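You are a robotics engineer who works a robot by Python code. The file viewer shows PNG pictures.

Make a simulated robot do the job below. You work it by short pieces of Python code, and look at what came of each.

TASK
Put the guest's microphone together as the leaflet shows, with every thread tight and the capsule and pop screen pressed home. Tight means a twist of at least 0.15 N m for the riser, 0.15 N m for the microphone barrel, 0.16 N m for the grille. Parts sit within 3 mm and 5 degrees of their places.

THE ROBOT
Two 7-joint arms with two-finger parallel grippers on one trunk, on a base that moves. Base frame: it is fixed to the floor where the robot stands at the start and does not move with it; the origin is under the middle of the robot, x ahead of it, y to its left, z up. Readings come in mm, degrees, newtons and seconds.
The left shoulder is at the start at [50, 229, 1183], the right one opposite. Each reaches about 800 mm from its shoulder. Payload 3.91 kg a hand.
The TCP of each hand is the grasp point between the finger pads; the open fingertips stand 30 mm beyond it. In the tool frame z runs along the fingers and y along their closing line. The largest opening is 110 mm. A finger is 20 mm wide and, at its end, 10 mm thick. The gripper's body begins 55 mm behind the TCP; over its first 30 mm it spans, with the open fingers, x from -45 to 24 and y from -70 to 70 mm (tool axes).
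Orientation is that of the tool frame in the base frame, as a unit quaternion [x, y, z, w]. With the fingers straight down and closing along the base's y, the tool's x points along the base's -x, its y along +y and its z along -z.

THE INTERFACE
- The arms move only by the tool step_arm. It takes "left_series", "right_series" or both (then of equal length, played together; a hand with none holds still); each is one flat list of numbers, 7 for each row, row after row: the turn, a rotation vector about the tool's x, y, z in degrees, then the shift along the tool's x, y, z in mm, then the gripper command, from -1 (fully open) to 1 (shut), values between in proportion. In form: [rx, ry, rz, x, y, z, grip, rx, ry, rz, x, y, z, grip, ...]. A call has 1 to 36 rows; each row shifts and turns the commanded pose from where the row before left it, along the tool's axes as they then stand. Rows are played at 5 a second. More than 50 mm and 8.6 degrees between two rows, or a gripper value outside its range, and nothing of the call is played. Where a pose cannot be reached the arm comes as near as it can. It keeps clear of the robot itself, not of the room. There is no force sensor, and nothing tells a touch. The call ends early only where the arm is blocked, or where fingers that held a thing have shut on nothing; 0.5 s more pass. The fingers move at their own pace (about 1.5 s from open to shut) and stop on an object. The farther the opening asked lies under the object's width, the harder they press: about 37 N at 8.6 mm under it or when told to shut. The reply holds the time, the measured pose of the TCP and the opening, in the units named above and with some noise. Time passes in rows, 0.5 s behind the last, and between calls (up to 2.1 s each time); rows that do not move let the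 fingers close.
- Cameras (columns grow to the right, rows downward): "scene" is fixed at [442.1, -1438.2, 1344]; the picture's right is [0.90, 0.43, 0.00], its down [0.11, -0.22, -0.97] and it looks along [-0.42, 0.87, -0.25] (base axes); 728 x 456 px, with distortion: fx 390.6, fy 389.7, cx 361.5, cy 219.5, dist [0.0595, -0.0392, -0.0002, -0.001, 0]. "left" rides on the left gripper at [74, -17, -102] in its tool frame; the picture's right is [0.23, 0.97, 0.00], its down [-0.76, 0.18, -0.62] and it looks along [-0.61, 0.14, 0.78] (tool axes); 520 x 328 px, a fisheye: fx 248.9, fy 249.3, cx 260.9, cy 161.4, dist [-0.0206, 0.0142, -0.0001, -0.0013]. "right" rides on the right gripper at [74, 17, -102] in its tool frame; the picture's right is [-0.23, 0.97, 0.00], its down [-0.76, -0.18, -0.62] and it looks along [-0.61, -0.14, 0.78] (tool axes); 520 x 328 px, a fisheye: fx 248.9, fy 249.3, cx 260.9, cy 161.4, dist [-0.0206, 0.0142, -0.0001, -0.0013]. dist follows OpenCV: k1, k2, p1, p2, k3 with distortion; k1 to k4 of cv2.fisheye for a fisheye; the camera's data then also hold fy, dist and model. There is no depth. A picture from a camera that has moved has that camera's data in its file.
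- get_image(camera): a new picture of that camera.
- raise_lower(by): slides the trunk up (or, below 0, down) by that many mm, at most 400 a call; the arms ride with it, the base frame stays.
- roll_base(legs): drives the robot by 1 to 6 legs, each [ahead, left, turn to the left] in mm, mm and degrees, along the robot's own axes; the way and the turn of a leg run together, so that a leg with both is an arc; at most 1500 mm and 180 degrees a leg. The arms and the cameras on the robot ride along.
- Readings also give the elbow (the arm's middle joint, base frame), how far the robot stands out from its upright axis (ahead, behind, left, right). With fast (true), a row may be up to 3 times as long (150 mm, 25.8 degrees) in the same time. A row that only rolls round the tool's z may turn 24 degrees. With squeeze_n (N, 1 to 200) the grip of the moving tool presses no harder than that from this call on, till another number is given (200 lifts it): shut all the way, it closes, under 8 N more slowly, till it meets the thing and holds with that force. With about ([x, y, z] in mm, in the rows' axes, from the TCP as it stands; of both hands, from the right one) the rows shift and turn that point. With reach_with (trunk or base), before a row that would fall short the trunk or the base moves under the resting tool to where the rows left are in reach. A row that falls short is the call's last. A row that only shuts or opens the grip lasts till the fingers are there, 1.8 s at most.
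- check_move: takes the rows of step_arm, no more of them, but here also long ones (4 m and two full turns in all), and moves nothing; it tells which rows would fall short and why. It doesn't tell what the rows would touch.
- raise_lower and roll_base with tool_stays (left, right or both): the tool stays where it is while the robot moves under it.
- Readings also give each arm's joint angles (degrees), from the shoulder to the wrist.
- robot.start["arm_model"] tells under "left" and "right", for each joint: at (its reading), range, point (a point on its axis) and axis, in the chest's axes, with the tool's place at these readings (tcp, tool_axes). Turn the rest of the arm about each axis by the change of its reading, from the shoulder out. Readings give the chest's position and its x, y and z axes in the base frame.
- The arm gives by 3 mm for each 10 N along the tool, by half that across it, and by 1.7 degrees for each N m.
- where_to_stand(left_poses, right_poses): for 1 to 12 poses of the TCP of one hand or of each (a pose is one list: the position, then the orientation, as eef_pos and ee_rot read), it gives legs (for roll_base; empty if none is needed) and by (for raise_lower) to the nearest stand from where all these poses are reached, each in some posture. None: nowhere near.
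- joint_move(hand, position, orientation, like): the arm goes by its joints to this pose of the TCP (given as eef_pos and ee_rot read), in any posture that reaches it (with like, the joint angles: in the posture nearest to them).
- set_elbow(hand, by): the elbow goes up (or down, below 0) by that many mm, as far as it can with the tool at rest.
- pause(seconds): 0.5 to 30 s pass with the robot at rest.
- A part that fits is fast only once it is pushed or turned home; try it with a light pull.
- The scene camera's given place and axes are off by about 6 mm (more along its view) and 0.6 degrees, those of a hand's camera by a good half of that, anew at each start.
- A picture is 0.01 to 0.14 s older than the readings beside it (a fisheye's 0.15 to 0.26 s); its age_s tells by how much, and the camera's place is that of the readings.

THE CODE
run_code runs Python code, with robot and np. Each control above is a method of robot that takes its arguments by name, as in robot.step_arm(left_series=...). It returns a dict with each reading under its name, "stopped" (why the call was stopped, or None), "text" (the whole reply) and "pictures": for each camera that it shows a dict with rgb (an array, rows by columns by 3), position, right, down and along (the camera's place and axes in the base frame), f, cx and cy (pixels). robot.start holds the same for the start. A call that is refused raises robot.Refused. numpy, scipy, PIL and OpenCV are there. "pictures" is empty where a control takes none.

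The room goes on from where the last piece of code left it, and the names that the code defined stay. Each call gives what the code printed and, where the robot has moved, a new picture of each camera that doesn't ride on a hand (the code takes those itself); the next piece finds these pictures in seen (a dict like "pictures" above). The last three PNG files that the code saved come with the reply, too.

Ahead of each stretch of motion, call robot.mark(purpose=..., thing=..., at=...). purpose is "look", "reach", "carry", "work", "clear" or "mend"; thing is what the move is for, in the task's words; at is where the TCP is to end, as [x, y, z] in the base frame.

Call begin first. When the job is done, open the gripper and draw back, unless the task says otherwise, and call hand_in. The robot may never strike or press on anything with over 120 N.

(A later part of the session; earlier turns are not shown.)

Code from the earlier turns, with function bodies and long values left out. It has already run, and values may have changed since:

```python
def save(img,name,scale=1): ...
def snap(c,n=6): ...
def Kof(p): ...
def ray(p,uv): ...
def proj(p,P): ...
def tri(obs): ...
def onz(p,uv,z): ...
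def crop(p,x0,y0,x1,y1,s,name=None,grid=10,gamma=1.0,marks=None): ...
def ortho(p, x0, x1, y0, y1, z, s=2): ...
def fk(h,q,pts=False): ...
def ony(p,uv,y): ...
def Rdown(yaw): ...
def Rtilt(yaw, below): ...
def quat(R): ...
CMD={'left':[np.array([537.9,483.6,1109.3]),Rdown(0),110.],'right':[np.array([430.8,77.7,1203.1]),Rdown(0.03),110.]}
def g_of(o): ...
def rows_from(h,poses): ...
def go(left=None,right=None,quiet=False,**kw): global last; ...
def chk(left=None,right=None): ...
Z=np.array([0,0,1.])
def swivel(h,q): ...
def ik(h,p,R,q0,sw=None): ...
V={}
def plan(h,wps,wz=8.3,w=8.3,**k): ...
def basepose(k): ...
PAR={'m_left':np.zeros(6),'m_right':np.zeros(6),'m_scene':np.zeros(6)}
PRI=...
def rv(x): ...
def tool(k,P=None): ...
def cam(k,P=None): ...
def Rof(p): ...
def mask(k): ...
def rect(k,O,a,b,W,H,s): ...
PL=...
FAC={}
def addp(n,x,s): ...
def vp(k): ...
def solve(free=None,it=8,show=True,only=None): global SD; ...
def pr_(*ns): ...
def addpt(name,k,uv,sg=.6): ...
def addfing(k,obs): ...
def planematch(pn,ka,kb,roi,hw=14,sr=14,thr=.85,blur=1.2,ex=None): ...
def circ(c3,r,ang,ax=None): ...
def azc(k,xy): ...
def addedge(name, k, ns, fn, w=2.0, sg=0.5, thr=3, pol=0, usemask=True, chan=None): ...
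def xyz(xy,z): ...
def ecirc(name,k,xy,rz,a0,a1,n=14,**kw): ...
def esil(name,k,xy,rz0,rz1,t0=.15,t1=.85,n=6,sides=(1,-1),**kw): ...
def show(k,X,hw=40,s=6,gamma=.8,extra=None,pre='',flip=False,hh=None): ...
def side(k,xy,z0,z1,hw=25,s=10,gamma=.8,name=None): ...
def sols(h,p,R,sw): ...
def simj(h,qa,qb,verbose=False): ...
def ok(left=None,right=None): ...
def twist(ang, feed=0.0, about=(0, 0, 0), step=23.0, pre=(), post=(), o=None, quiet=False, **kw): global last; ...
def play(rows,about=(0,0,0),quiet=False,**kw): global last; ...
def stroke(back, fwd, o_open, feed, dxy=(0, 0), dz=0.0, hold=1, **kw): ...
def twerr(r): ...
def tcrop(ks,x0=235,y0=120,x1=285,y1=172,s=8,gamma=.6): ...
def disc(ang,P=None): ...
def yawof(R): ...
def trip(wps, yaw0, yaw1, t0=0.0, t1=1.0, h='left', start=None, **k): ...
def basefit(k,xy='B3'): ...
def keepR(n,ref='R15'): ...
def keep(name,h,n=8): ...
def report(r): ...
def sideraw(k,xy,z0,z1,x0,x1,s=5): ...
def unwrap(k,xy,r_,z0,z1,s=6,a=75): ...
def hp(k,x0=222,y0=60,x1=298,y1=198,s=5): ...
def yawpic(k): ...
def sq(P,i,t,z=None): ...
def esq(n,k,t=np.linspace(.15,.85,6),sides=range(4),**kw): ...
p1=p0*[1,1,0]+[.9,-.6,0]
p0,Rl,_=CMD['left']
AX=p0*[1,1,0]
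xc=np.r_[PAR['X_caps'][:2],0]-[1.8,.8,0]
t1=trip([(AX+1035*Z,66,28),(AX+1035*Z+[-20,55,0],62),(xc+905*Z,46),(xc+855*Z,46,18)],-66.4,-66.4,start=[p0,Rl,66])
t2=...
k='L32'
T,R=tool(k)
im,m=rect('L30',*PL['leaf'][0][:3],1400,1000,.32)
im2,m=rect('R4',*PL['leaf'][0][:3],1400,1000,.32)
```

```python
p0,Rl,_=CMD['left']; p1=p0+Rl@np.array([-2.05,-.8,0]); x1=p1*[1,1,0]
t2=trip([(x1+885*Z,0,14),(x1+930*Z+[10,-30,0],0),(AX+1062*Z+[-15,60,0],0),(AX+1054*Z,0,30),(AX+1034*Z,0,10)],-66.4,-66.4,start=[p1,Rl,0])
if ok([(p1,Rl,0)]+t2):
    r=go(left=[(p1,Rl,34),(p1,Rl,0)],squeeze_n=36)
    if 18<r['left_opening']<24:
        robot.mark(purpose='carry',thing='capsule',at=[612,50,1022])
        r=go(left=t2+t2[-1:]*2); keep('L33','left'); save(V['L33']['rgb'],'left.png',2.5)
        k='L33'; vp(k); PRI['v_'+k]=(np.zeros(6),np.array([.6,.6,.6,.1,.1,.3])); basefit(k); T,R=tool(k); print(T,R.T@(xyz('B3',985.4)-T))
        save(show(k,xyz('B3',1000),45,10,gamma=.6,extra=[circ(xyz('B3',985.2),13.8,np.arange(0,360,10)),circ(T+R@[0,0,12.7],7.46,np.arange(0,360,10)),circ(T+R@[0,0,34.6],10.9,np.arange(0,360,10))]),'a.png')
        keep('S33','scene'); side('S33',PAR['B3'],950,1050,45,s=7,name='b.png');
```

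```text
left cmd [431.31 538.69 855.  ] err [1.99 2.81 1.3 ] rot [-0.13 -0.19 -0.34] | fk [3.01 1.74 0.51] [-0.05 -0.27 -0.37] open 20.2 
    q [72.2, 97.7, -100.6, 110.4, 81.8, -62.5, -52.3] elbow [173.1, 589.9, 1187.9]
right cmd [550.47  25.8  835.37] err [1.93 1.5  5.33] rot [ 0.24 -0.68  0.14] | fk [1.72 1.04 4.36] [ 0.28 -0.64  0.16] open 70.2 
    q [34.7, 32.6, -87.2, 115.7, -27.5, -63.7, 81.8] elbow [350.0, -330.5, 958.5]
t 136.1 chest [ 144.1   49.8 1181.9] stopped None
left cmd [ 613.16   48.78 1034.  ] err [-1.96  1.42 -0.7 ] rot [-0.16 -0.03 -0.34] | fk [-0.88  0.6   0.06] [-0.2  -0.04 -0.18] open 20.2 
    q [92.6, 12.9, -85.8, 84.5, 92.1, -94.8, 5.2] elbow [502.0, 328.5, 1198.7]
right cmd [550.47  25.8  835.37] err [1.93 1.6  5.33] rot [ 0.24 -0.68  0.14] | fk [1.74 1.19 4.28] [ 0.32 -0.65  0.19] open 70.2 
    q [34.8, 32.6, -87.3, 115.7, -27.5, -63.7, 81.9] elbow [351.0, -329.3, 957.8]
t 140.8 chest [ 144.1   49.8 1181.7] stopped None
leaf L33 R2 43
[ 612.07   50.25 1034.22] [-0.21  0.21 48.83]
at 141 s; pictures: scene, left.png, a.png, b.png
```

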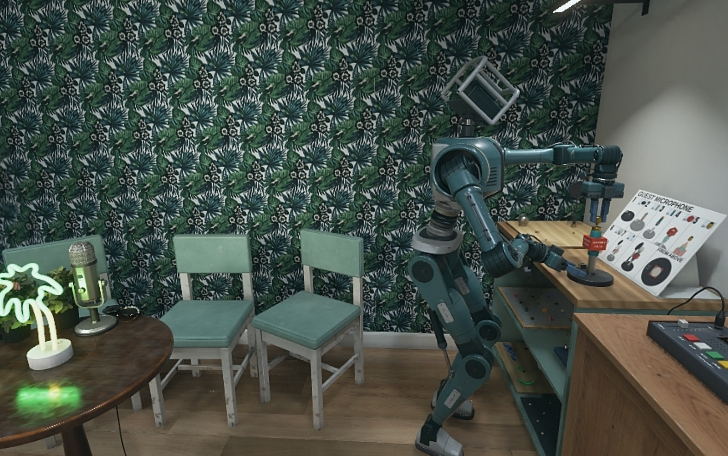

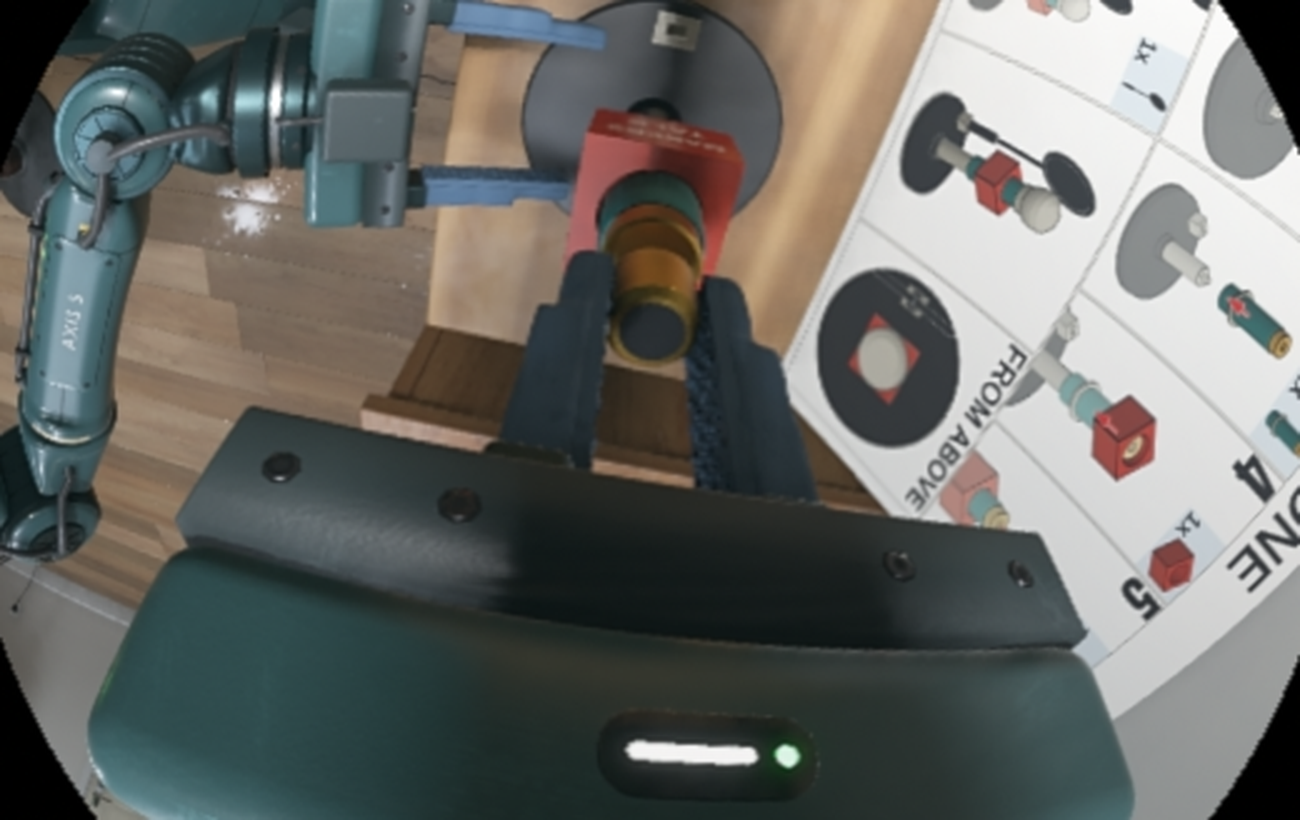

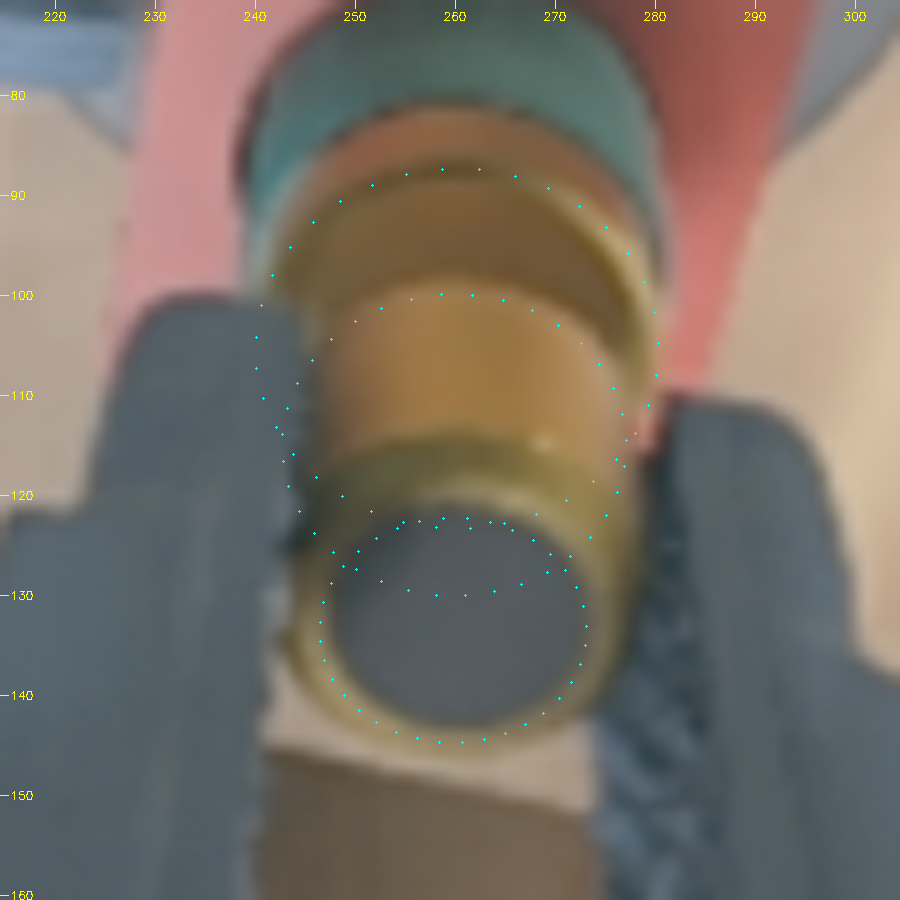

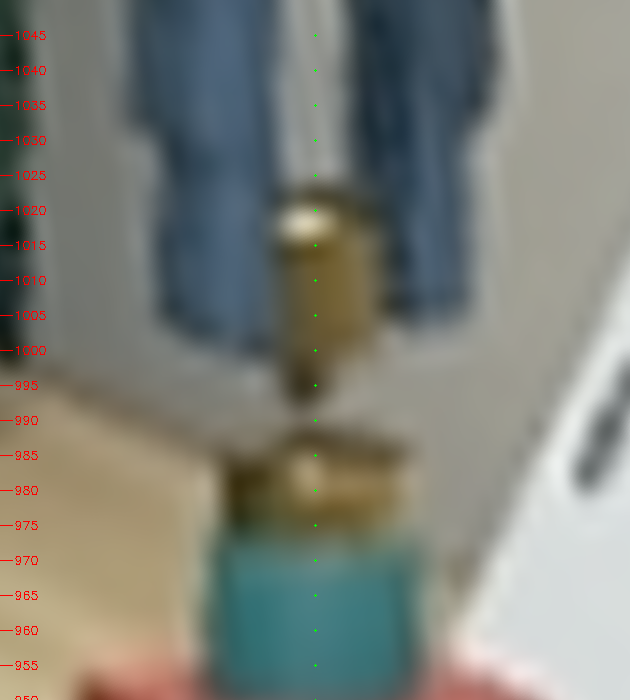

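```python
def capfit(k,zg=13.1,zs=.5):
    T,R=tool(k); n='C'+k; addp(n,T[:2],3); addp(n+'t',[7.46,T[2]-zg],[.05,zs]); addp(n+'b',[10.91,T[2]-zg-21.94],[.05,5])
    FAC[n]=([n+'t',n+'b'],lambda:np.array([PAR[n+'t'][1]-PAR[n+'b'][1]-21.94]),.1)
    for w in (3,1.5):
        ecirc('Ct',k,n,n+'t',0,340,w=w,usemask=False,n=24); ecirc('Cb',k,n,n+'b',-55,55,w=w,usemask=False); solve([n,n+'t',n+'b'],show=False,it=3)
    print('capsule',PAR[n],PAR[n+'t'],PAR[n+'b'],'in tool',R.T@(xyz(n,PAR[n+'t'][1])-T),'off axis',PAR[n]-PAR['B3'],[round(float(np.sqrt(np.mean(FAC[x+'@'+k][1]()**2))),2) for x in('Ct','Cb')])
def basefit(k,xy='B3',boss=False):
    vp(k); planematch('leaf',k,'R2',(10,15,440,318)); FAC.pop('boss0@'+k,None)
    for w in (2.5,1.5):
        ecirc('Bbot',k,xy,'Bbot2',-45,45,w=w)
        if boss: ecirc('boss0',k,xy,'boss0',-80,80,w=w,thr=1.5)
        solve(['v_'+k,xy],show=False,it=3)
k='L33'; basefit(k); addp('FA',np.r_[PAR['B3'],951.5,23.9,25,25],[.5,.5,1,3,.1,.1])
for w in (3,1.5):
    esq('FA',k,w=w,sides=[0]); esq('FA',k,w=w,sides=[1],t=np.linspace(.1,.6,6),usemask=False); esq('FA',k,w=w,sides=[3],t=np.linspace(.4,.9,6),usemask=False); esq('SKb',k,w=1.5); solve(['FA','v_'+k],show=False,it=3)
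pr_('FA','B3','v_'+k); capfit(k); print(tool(k)[0])
save(show(k,xyz('B3',990),55,8,gamma=.6),'a.png')
```

```text
leaf L33 R2 43
FA [611.9   49.81 951.52  24.01  25.02  25.  ] +- [0.24 0.27 0.72 0.61 0.09 0.1 ]
B3 [612.45  50.03] +- None
v_L33 [ 0.67  0.2   0.37  0.   -0.05 -0.17] +- [0.27 0.26 0.25 0.07 0.07 0.05]
capsule [612.1   50.87] [   7.48 1021.24] [ 10.91 999.31] in tool [ 0.66  0.18 13.05] off axis [-0.35  0.84] [0.22, 0.18]
[ 612.18   50.22 1034.3 ]
at 141 s; pictures: a.png
```

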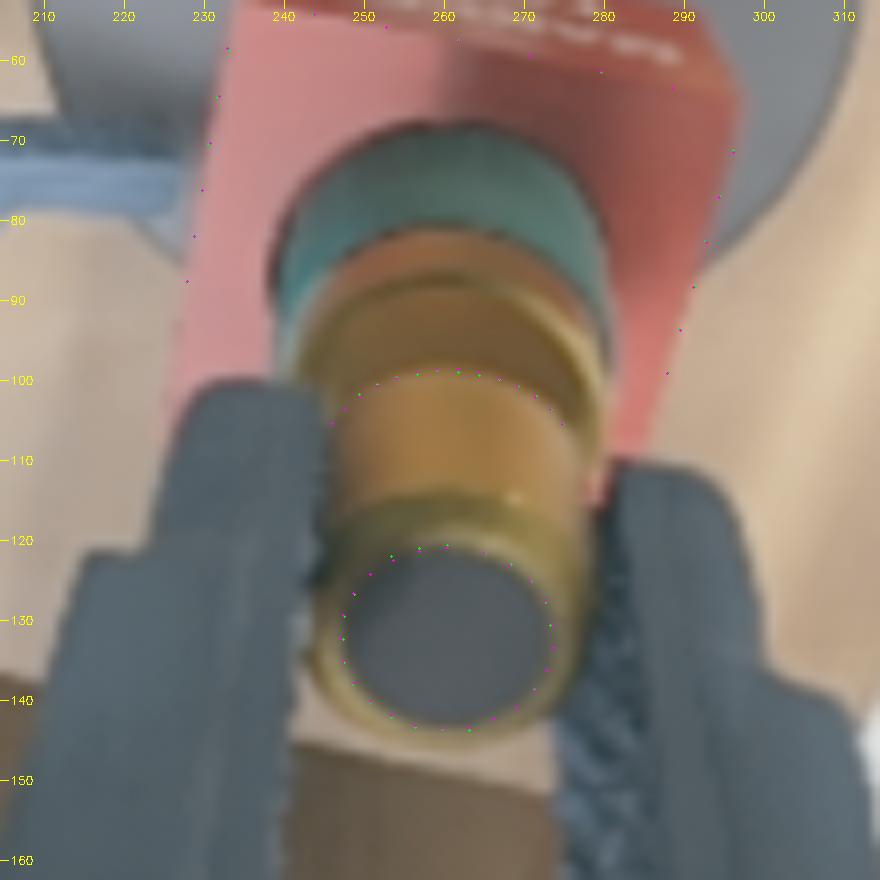

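```python
p0,Rl,_=CMD['left']; p1=p0+[.15,-.75,0]
robot.mark(purpose='work',thing='capsule',at=[612,50,1020])
r=go(left=[(p1-d*Z,Rl,0) for d in (2,4.5,7,9.5,12,14.5,17,17)])
def look(k):
    keep(k,'left'); vp(k); PRI['v_'+k]=(np.zeros(6),np.array([.7,.7,.8,.1,.1,.3])); basefit(k); print('tcp',tool(k)[0])
look('L34'); capfit('L34')
save(show('L34',xyz('B3',990),55,8,gamma=.6),'a.png')
```

```text
left cmd [ 613.31   48.03 1017.  ] err [-1.21  0.07  2.6 ] rot [-0.03 -0.25 -0.34] | fk [-0.51 -0.21  2.49] [-0.08 -0.26 -0.24] open 20.2 
    q [91.2, 12.7, -86.6, 84.6, 90.6, -93.6, 5.3] elbow [500.0, 328.0, 1187.6]
right cmd [550.47  25.8  835.37] err [1.83 1.5  5.33] rot [ 0.24 -0.68  0.14] | fk [1.74 1.19 4.38] [ 0.32 -0.65  0.19] open 70.2 
    q [34.8, 32.6, -87.3, 115.7, -27.5, -63.7, 81.9] elbow [351.0, -329.3, 957.8]
t 142.5 chest [ 143.9   49.9 1181.8] stopped None
leaf L34 R2 41
tcp [ 612.43   48.43 1019.5 ]
capsule [612.37  49.13] [   7.47 1006.54] [ 10.92 984.6 ] in tool [ 0.69  0.17 12.96] off axis [-0.08 -0.9 ] [0.2, 0.18]
at 143 s; pictures: scene, a.png
```

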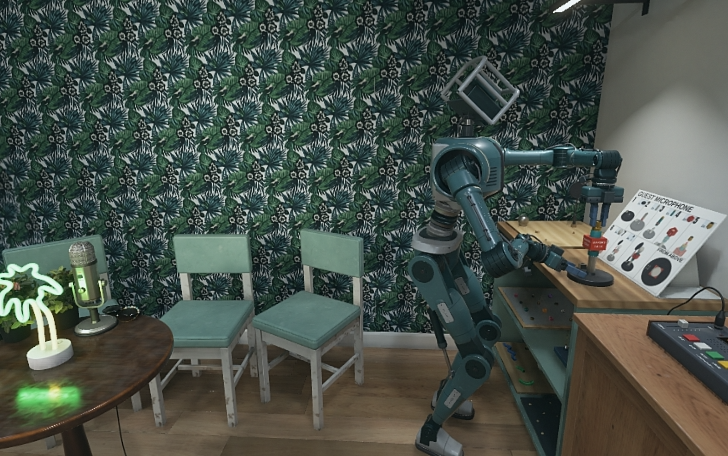

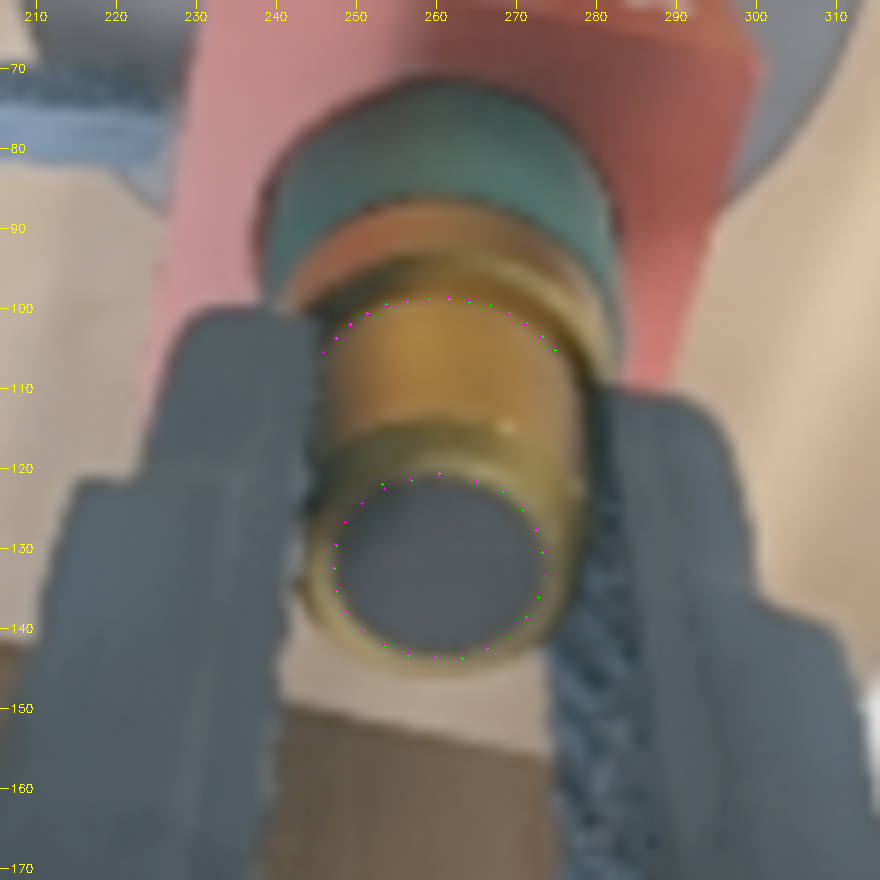

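```python
p0,Rl,_=CMD['left']; p1=p0*[1,1,0]+[0,.4,0]
r=go(left=[(p1+z*Z,Rl,0) for z in (1014.5,1012,1010,1010)]); look('L35'); capfit('L35',zs=2)
r=go(left=[(p1+z*Z,Rl,0) for z in (1015,1019,1020.8,1020.8,1020.8)]); look('L36'); capfit('L36',zs=2)
save(np.hstack([show(k,xyz('B3',990),36,7,gamma=.6,hh=50) for k in ('L34','L35','L36')]),'a.png')
```

```text
left cmd [ 613.31   48.43 1010.  ] err [-1.41 -0.13  9.5 ] rot [-0.22 -0.54 -0.34] | fk [-0.36 -0.47  9.18] [-0.21 -0.31 -0.33] open 20.2 
    q [91.0, 12.8, -86.5, 84.7, 90.4, -93.5, 5.2] elbow [499.9, 326.0, 1189.1]
right cmd [550.47  25.8  835.37] err [0.73 1.7  4.63] rot [ 0.24 -0.68  0.14] | fk [2.01 1.12 4.5 ] [ 0.28 -0.65  0.22] open 70.2 
    q [34.8, 32.6, -87.3, 115.6, -27.5, -63.6, 81.9] elbow [351.0, -329.3, 957.8]
t 143.4 chest [ 142.3   50.2 1182.4] stopped None
leaf L35 R2 39
tcp [ 612.65   48.93 1019.17]
capsule [612.64  49.61] [   7.48 1006.21] [ 10.91 984.28] in tool [ 0.7   0.17 12.96] off axis [ 0.19 -0.42] [0.21, 0.44]
left cmd [ 613.31   48.43 1020.8 ] err [-1.01 -0.13 -1.2 ] rot [-0.03 -0.25 -0.09] | fk [-0.64  0.08 -1.04] [-0.05 -0.25 -0.24] open 20.2 
    q [91.1, 12.8, -86.4, 84.7, 90.5, -93.8, 5.3] elbow [498.0, 324.6, 1190.2]
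right cmd [550.47  25.8  835.37] err [0.73 1.9  4.53] rot [ 0.24 -0.68  0.14] | fk [1.56 0.4  4.19] [ 0.2  -0.59  0.14] open 70.2 
    q [34.8, 32.7, -87.3, 115.8, -27.4, -63.8, 81.8] elbow [351.0, -329.3, 957.8]
t 144.5 chest [ 143.6   49.4 1181.7] stopped None
leaf L36 R2 42
tcp [ 613.01   48.74 1019.25]
capsule [612.92  49.51] [   7.46 1006.41] [ 10.91 984.47] in tool [ 0.78  0.17 12.84] off axis [ 0.47 -0.51] [0.22, 0.17]
at 145 s; pictures: scene, a.png
```

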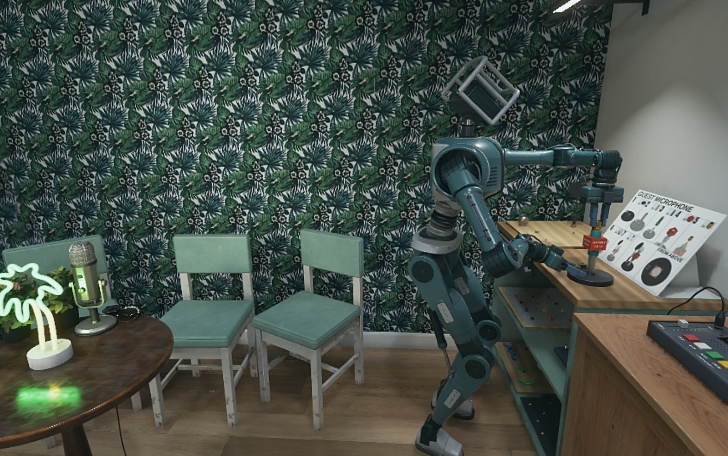

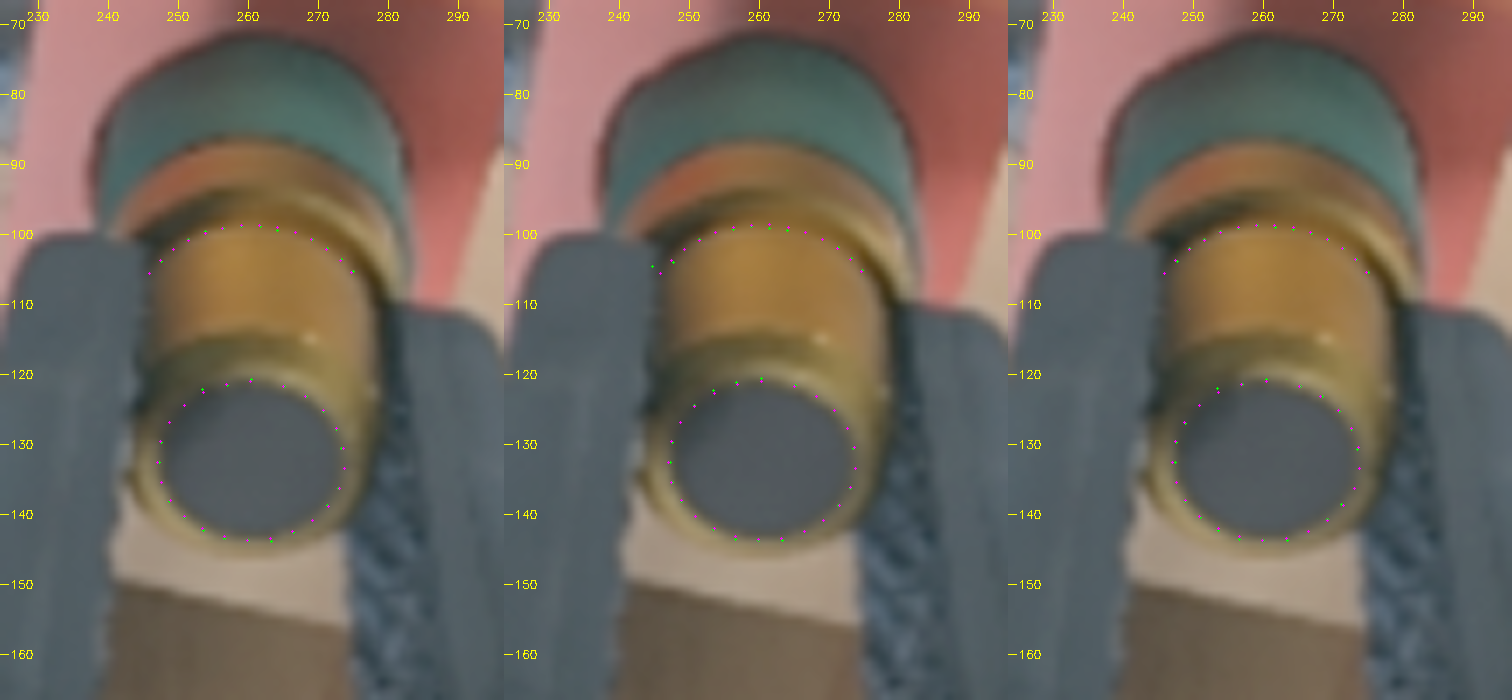

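```python
addp('G',[362.3,648.5,843.7,25],[8,8,8,5])
def sph(k,P,a0,a1,n=16):
    c_=cam(k)['position']; d=P[:3]-c_; D=np.linalg.norm(d); d=d/D; e1=np.cross(d,Z); e1/=np.linalg.norm(e1); e2=np.cross(e1,d); r_=P[3]; a=np.radians(np.linspace(a0,a1,n))[:,None]
    return P[:3]-d*r_**2/D+r_*np.sqrt(1-(r_/D)**2)*(np.cos(a)*e1+np.sin(a)*e2)
for w in (4,3,1.5):
    for k,a0,a1 in [('L0',-10,190),('R0',-10,190),('S0',-10,190),('L29',50,130)]:
        addedge('G',k,['G'],lambda k=k,a0=a0,a1=a1:sph(k,PAR['G'],a0,a1),w=min(w,1.5) if k=='S0' else (2*w if k=='L29' else w),usemask=False,sg=1 if k=='S0' else .5)
    solve(['G'],show=False,it=4)
pr_('G')
save(np.hstack([side(k,PAR['G'],790,885,35,s=6) for k in ['L0','R0','S0']]),'a.png')
save(np.hstack([show('L0',PAR['G'][:3],25,10),show('R0',PAR['G'][:3],25,10),show('L29',PAR['G'][:3],50,5)]),'b.png')
im,m=rect('L2',*PL['leaf'][0][:3],1400,1300,.25); im2,m=rect('L5',*PL['leaf'][0][:3],1400,1300,.25); im3,m=rect('L33',*PL['leaf'][0][:3],1400,1300,.25); save(np.hstack([im[700:1250,100:420],im2[700:1250,100:760],im3[700:1250,780:1200]]),'c.png',1.1)
```

```text
G [360.1  645.5  844.62  26.5 ] +- [0.41 1.12 1.48 0.45]
at 145 s; pictures: a.png, b.png, c.png
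```

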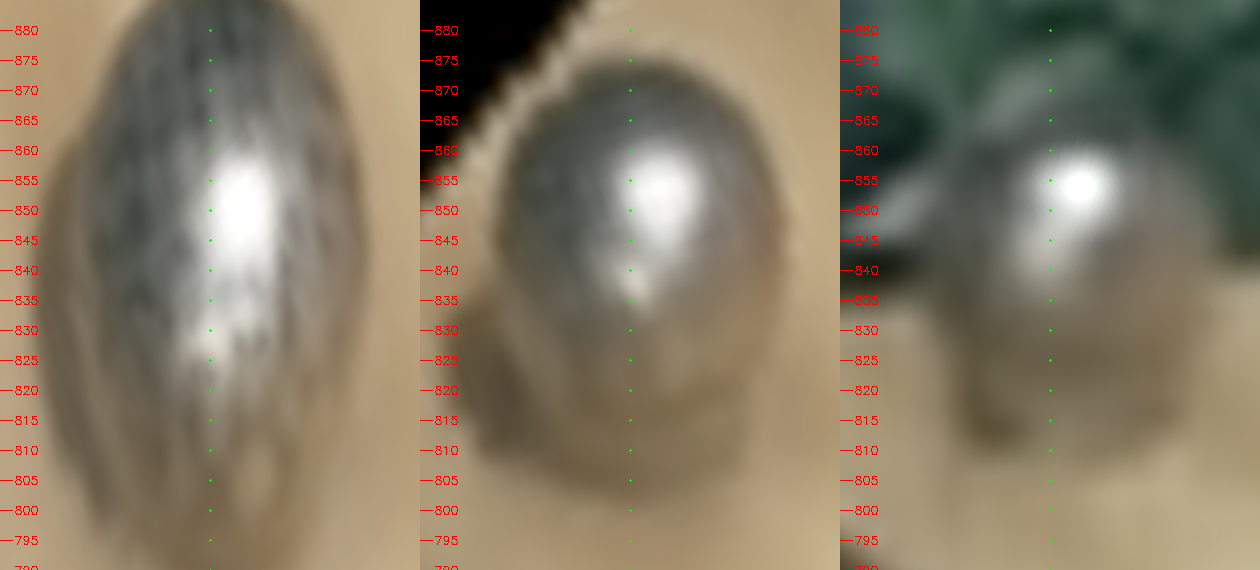

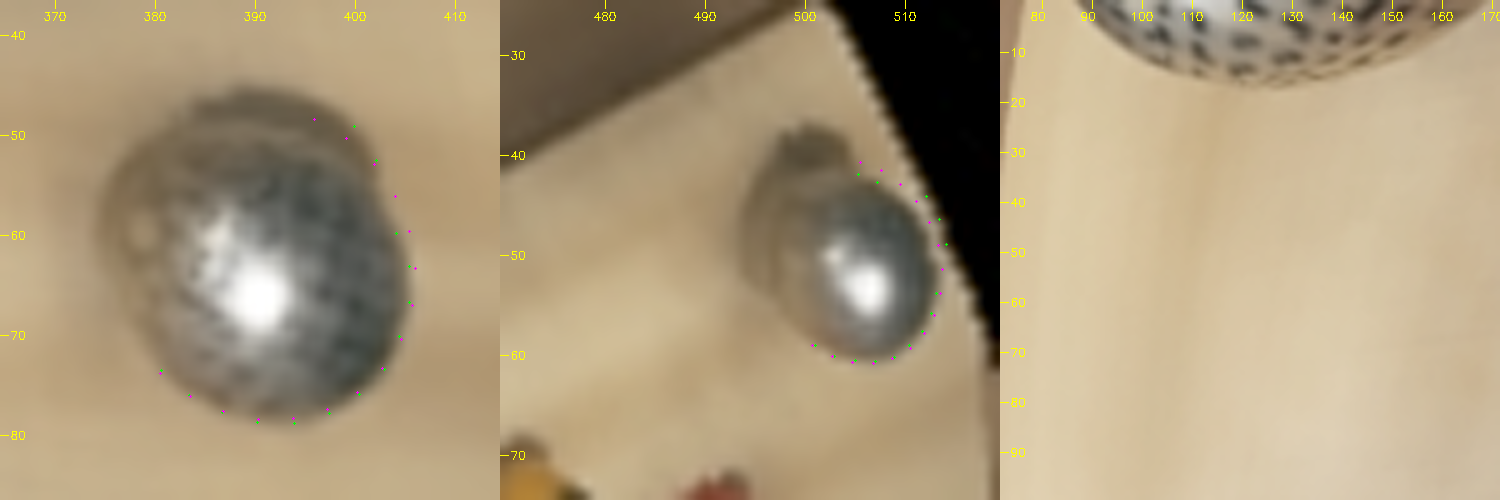

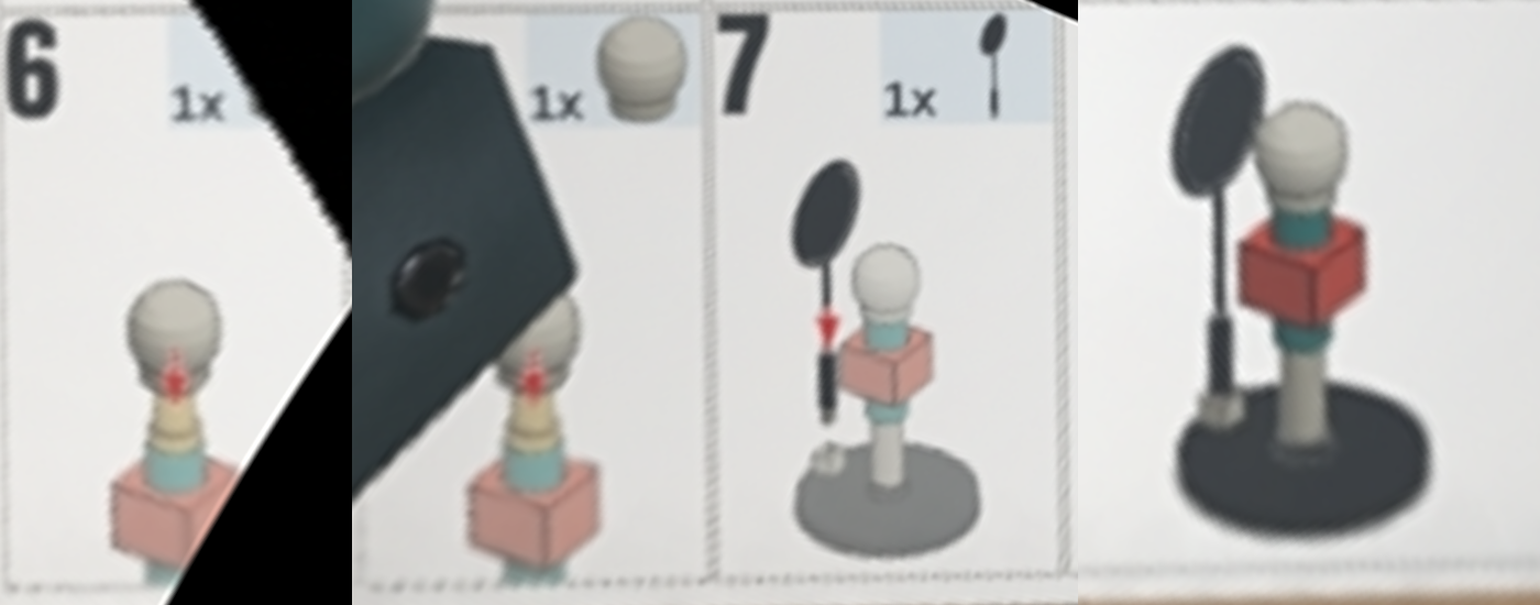

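```python
p0,Rl,_=CMD['left']; x0=p0*[1,1,0]
xg=np.array([362.5-2,646.5-2,0]); AX=np.array([612.9,49.3,0])
t1=trip([(x0+1058*Z,44,22),(x0+1058*Z+[-22,52,0],55),(xg+930*Z,80),(xg+848*Z,80,22)],-66.4,15,.1,.9,start=[p0,Rl,38])
t2=trip([(xg+885*Z,0,14),(xg+935*Z+[12,-30,0],0),(AX+1085*Z+[-22,55,0],0),(AX+1075*Z,0,30),(AX+1052*Z,0,12)],15,97,.15,.9,start=t1[-1])
print(len(t1),len(t2))
if ok(t1) and ok(t1[2::3]+[t1[-1]]+t2):
    robot.mark(purpose='reach',thing='grille',at=[362,646,848])
    r=go(left=[(p0,Rl,38)]+t1+t1[-1:]*2); keep('L37','left'); save(V['L37']['rgb'],'left.png',2.5)
    vp('L37'); save(show('L37',PAR['G'][:3]-5*Z,65,7,gamma=.6),'a.png')
```

```text
24 24
left cmd [360.5 644.5 848. ] err [ 2.6  2.6 -0.1] rot [-0.24  0.08 -0.75] | fk [2.76 3.41 1.06] [-0.18  0.01 -0.54] open 79.3 
    q [80.4, 108.3, -111.2, 97.3, 89.4, -59.6, 3.0] elbow [114.8, 577.4, 1192.1]
right cmd [550.47  25.8  835.37] err [0.73 1.7  4.53] rot [ 0.24 -0.68  0.14] | fk [1.99 0.41 4.42] [ 0.21 -0.67  0.14] open 70.2 
    q [34.6, 32.6, -87.4, 115.2, -27.9, -63.4, 82.2] elbow [349.3, -327.1, 960.8]
t 150.5 chest [ 143.5   49.8 1185. ] stopped None
at 151 s; pictures: scene, left.png, a.png
```

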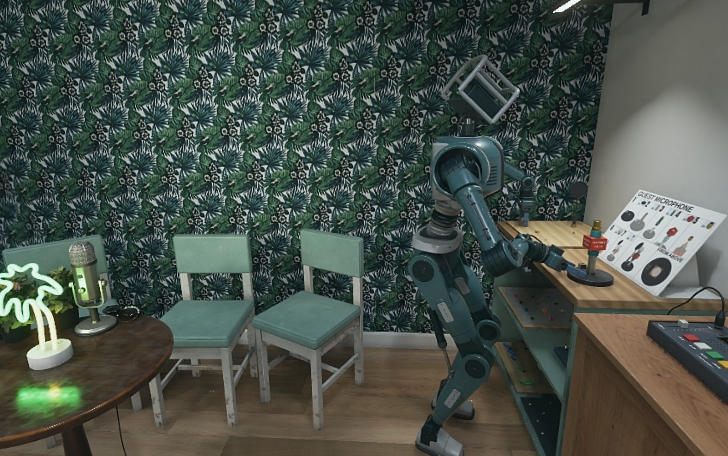

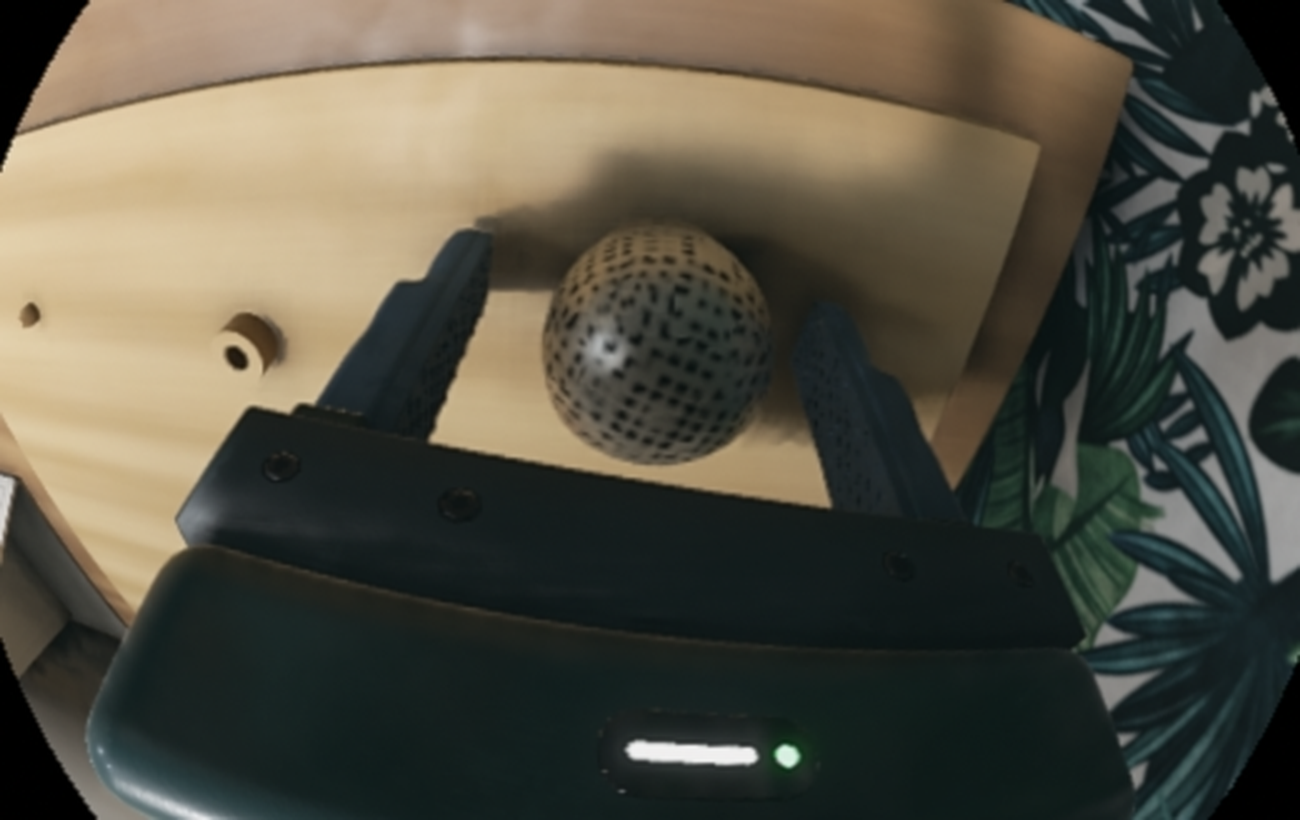

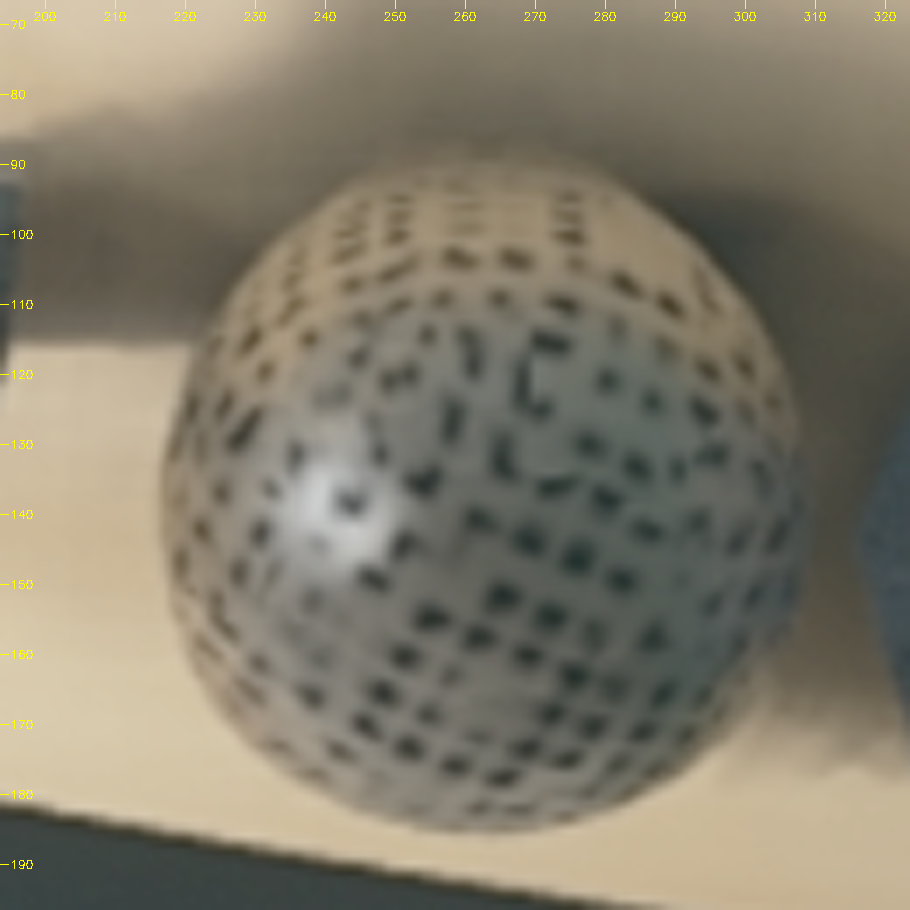

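```python
for n in [k for k in FAC if k.startswith('G@')]: FAC.pop(n)
T,R=tool('L37'); addp('G',[363,648,843.5,24.3],[8,8,8,5])
for w in (4,3,1.5):
    for k,a0,a1 in [('L37',-15,195),('L0',0,165),('R0',-5,100),('L29',55,125)]:
        addedge('G',k,['G'],lambda k=k,a0=a0,a1=a1:sph(k,PAR['G'],a0,a1,30 if k=='L37' else 12),w=min(w,1.5) if k in('L0','R0') else (2*w if k=='L29' else w),usemask=False)
    solve(['G'],show=False,it=4)
pr_('G'); print(T,R.T@(PAR['G'][:3]-T),{k:round(float(np.sqrt(np.mean(f[1]()**2))),2) for k,f in FAC.items() if k.startswith('G@')})
save(np.hstack([show('L37',PAR['G'][:3],60,5,gamma=.6,extra=[sph('L37',PAR['G'],200,340)]),show('L0',PAR['G'][:3],20,10,hh=30),show('L29',PAR['G'][:3],60,5,extra=[sph('L29',PAR['G'],0,360,80)])]),'b.png')
```

```text
G [362.61 648.39 842.75  24.27] +- [0.34 0.2  0.6  0.16]
[363.13 647.47 848.46] [0.26 1.05 5.71] {'G@L37': 0.54, 'G@L0': 0.37, 'G@R0': 0.2}
at 151 s; pictures: b.png
```

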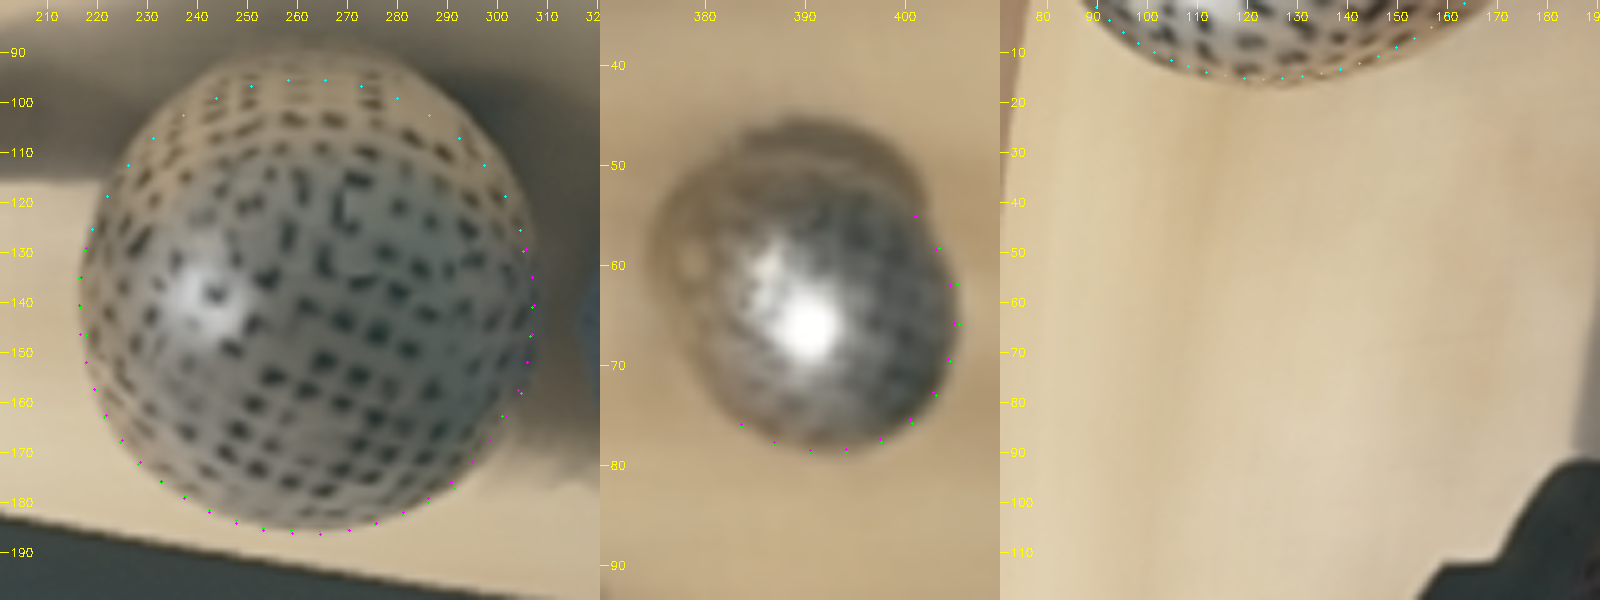

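```python
p0,Rl,_=CMD['left']; p1=p0+Rl@np.array([0,1.05,2]); x1=p1*[1,1,0]
t2=trip([(x1+885*Z,0,14),(x1+935*Z+[12,-30,0],0),(AX+1083*Z+[-22,55,0],0),(AX+1073*Z,0,28),(AX+1047*Z,0,12)],15,98,.15,.9,start=[p1,Rl,0])
if ok([(p1,Rl,0)]+t2):
    r=go(left=[(p1,Rl,62),(p1,Rl,0)],squeeze_n=20); keep('L38','left')
    if 45<r['left_opening']<54:
        robot.mark(purpose='carry',thing='grille',at=[612,50,1018])
        r=go(left=t2+t2[-1:]*2); look('L39'); save(V['L39']['rgb'],'left.png',2.5); T,R=tool('L39'); print(R.T@(xyz('B3',985)-T),R[:,2]*57.3)
        save(tcrop(['L37','L38','L39'],205,75,315,195,5),'a.png')
        keep('S39','scene'); side('S39',PAR['B3'],950,1080,45,s=6,name='b.png');
```

```text
left cmd [360.23 645.51 846.  ] err [3.27 2.19 0.4 ] rot [ 0.13 -0.1  -0.18] | fk [3.25 2.11 0.88] [ 0.13 -0.03 -0.22] open 48.0 
    q [80.1, 108.1, -111.4, 97.4, 89.0, -59.0, 3.8] elbow [113.5, 579.6, 1191.6]
right cmd [550.47  25.8  835.37] err [0.73 1.7  4.53] rot [ 0.24 -0.68  0.14] | fk [1.99 0.41 4.32] [ 0.21 -0.67  0.14] open 70.2 
    q [34.6, 32.6, -87.4, 115.2, -27.9, -63.4, 82.2] elbow [349.3, -327.1, 960.8]
t 152.5 chest [ 143.5   49.9 1184.9] stopped None
left cmd [ 612.9   49.3 1047. ] err [-2.  -0.2  1.7] rot [-0.24 -0.1  -0.21] | fk [-1.81 -0.36  1.71] [-0.16 -0.14 -0.34] open 48.0 
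    q [94.5, 12.8, -85.8, 84.4, 93.8, -95.4, 169.6] elbow [498.0, 328.0, 1205.6]
right cmd [550.47  25.8  835.37] err [0.63 1.8  4.53] rot [ 0.24 -0.68  0.14] | fk [1.92 0.9  3.84] [ 0.23 -0.66  0.2 ] open 70.2 
    q [34.8, 32.6, -87.4, 115.5, -27.6, -63.6, 82.0] elbow [350.1, -330.7, 959.8]
t 158.1 chest [ 142.7   49.  1182.5] stopped None
leaf L39 R2 33
tcp [ 611.4    50.04 1049.42]
[-0.01 -0.86 64.43] [  0.17  -0.13 -57.3 ]
at 158 s; pictures: scene, left.png, a.png, b.png
```

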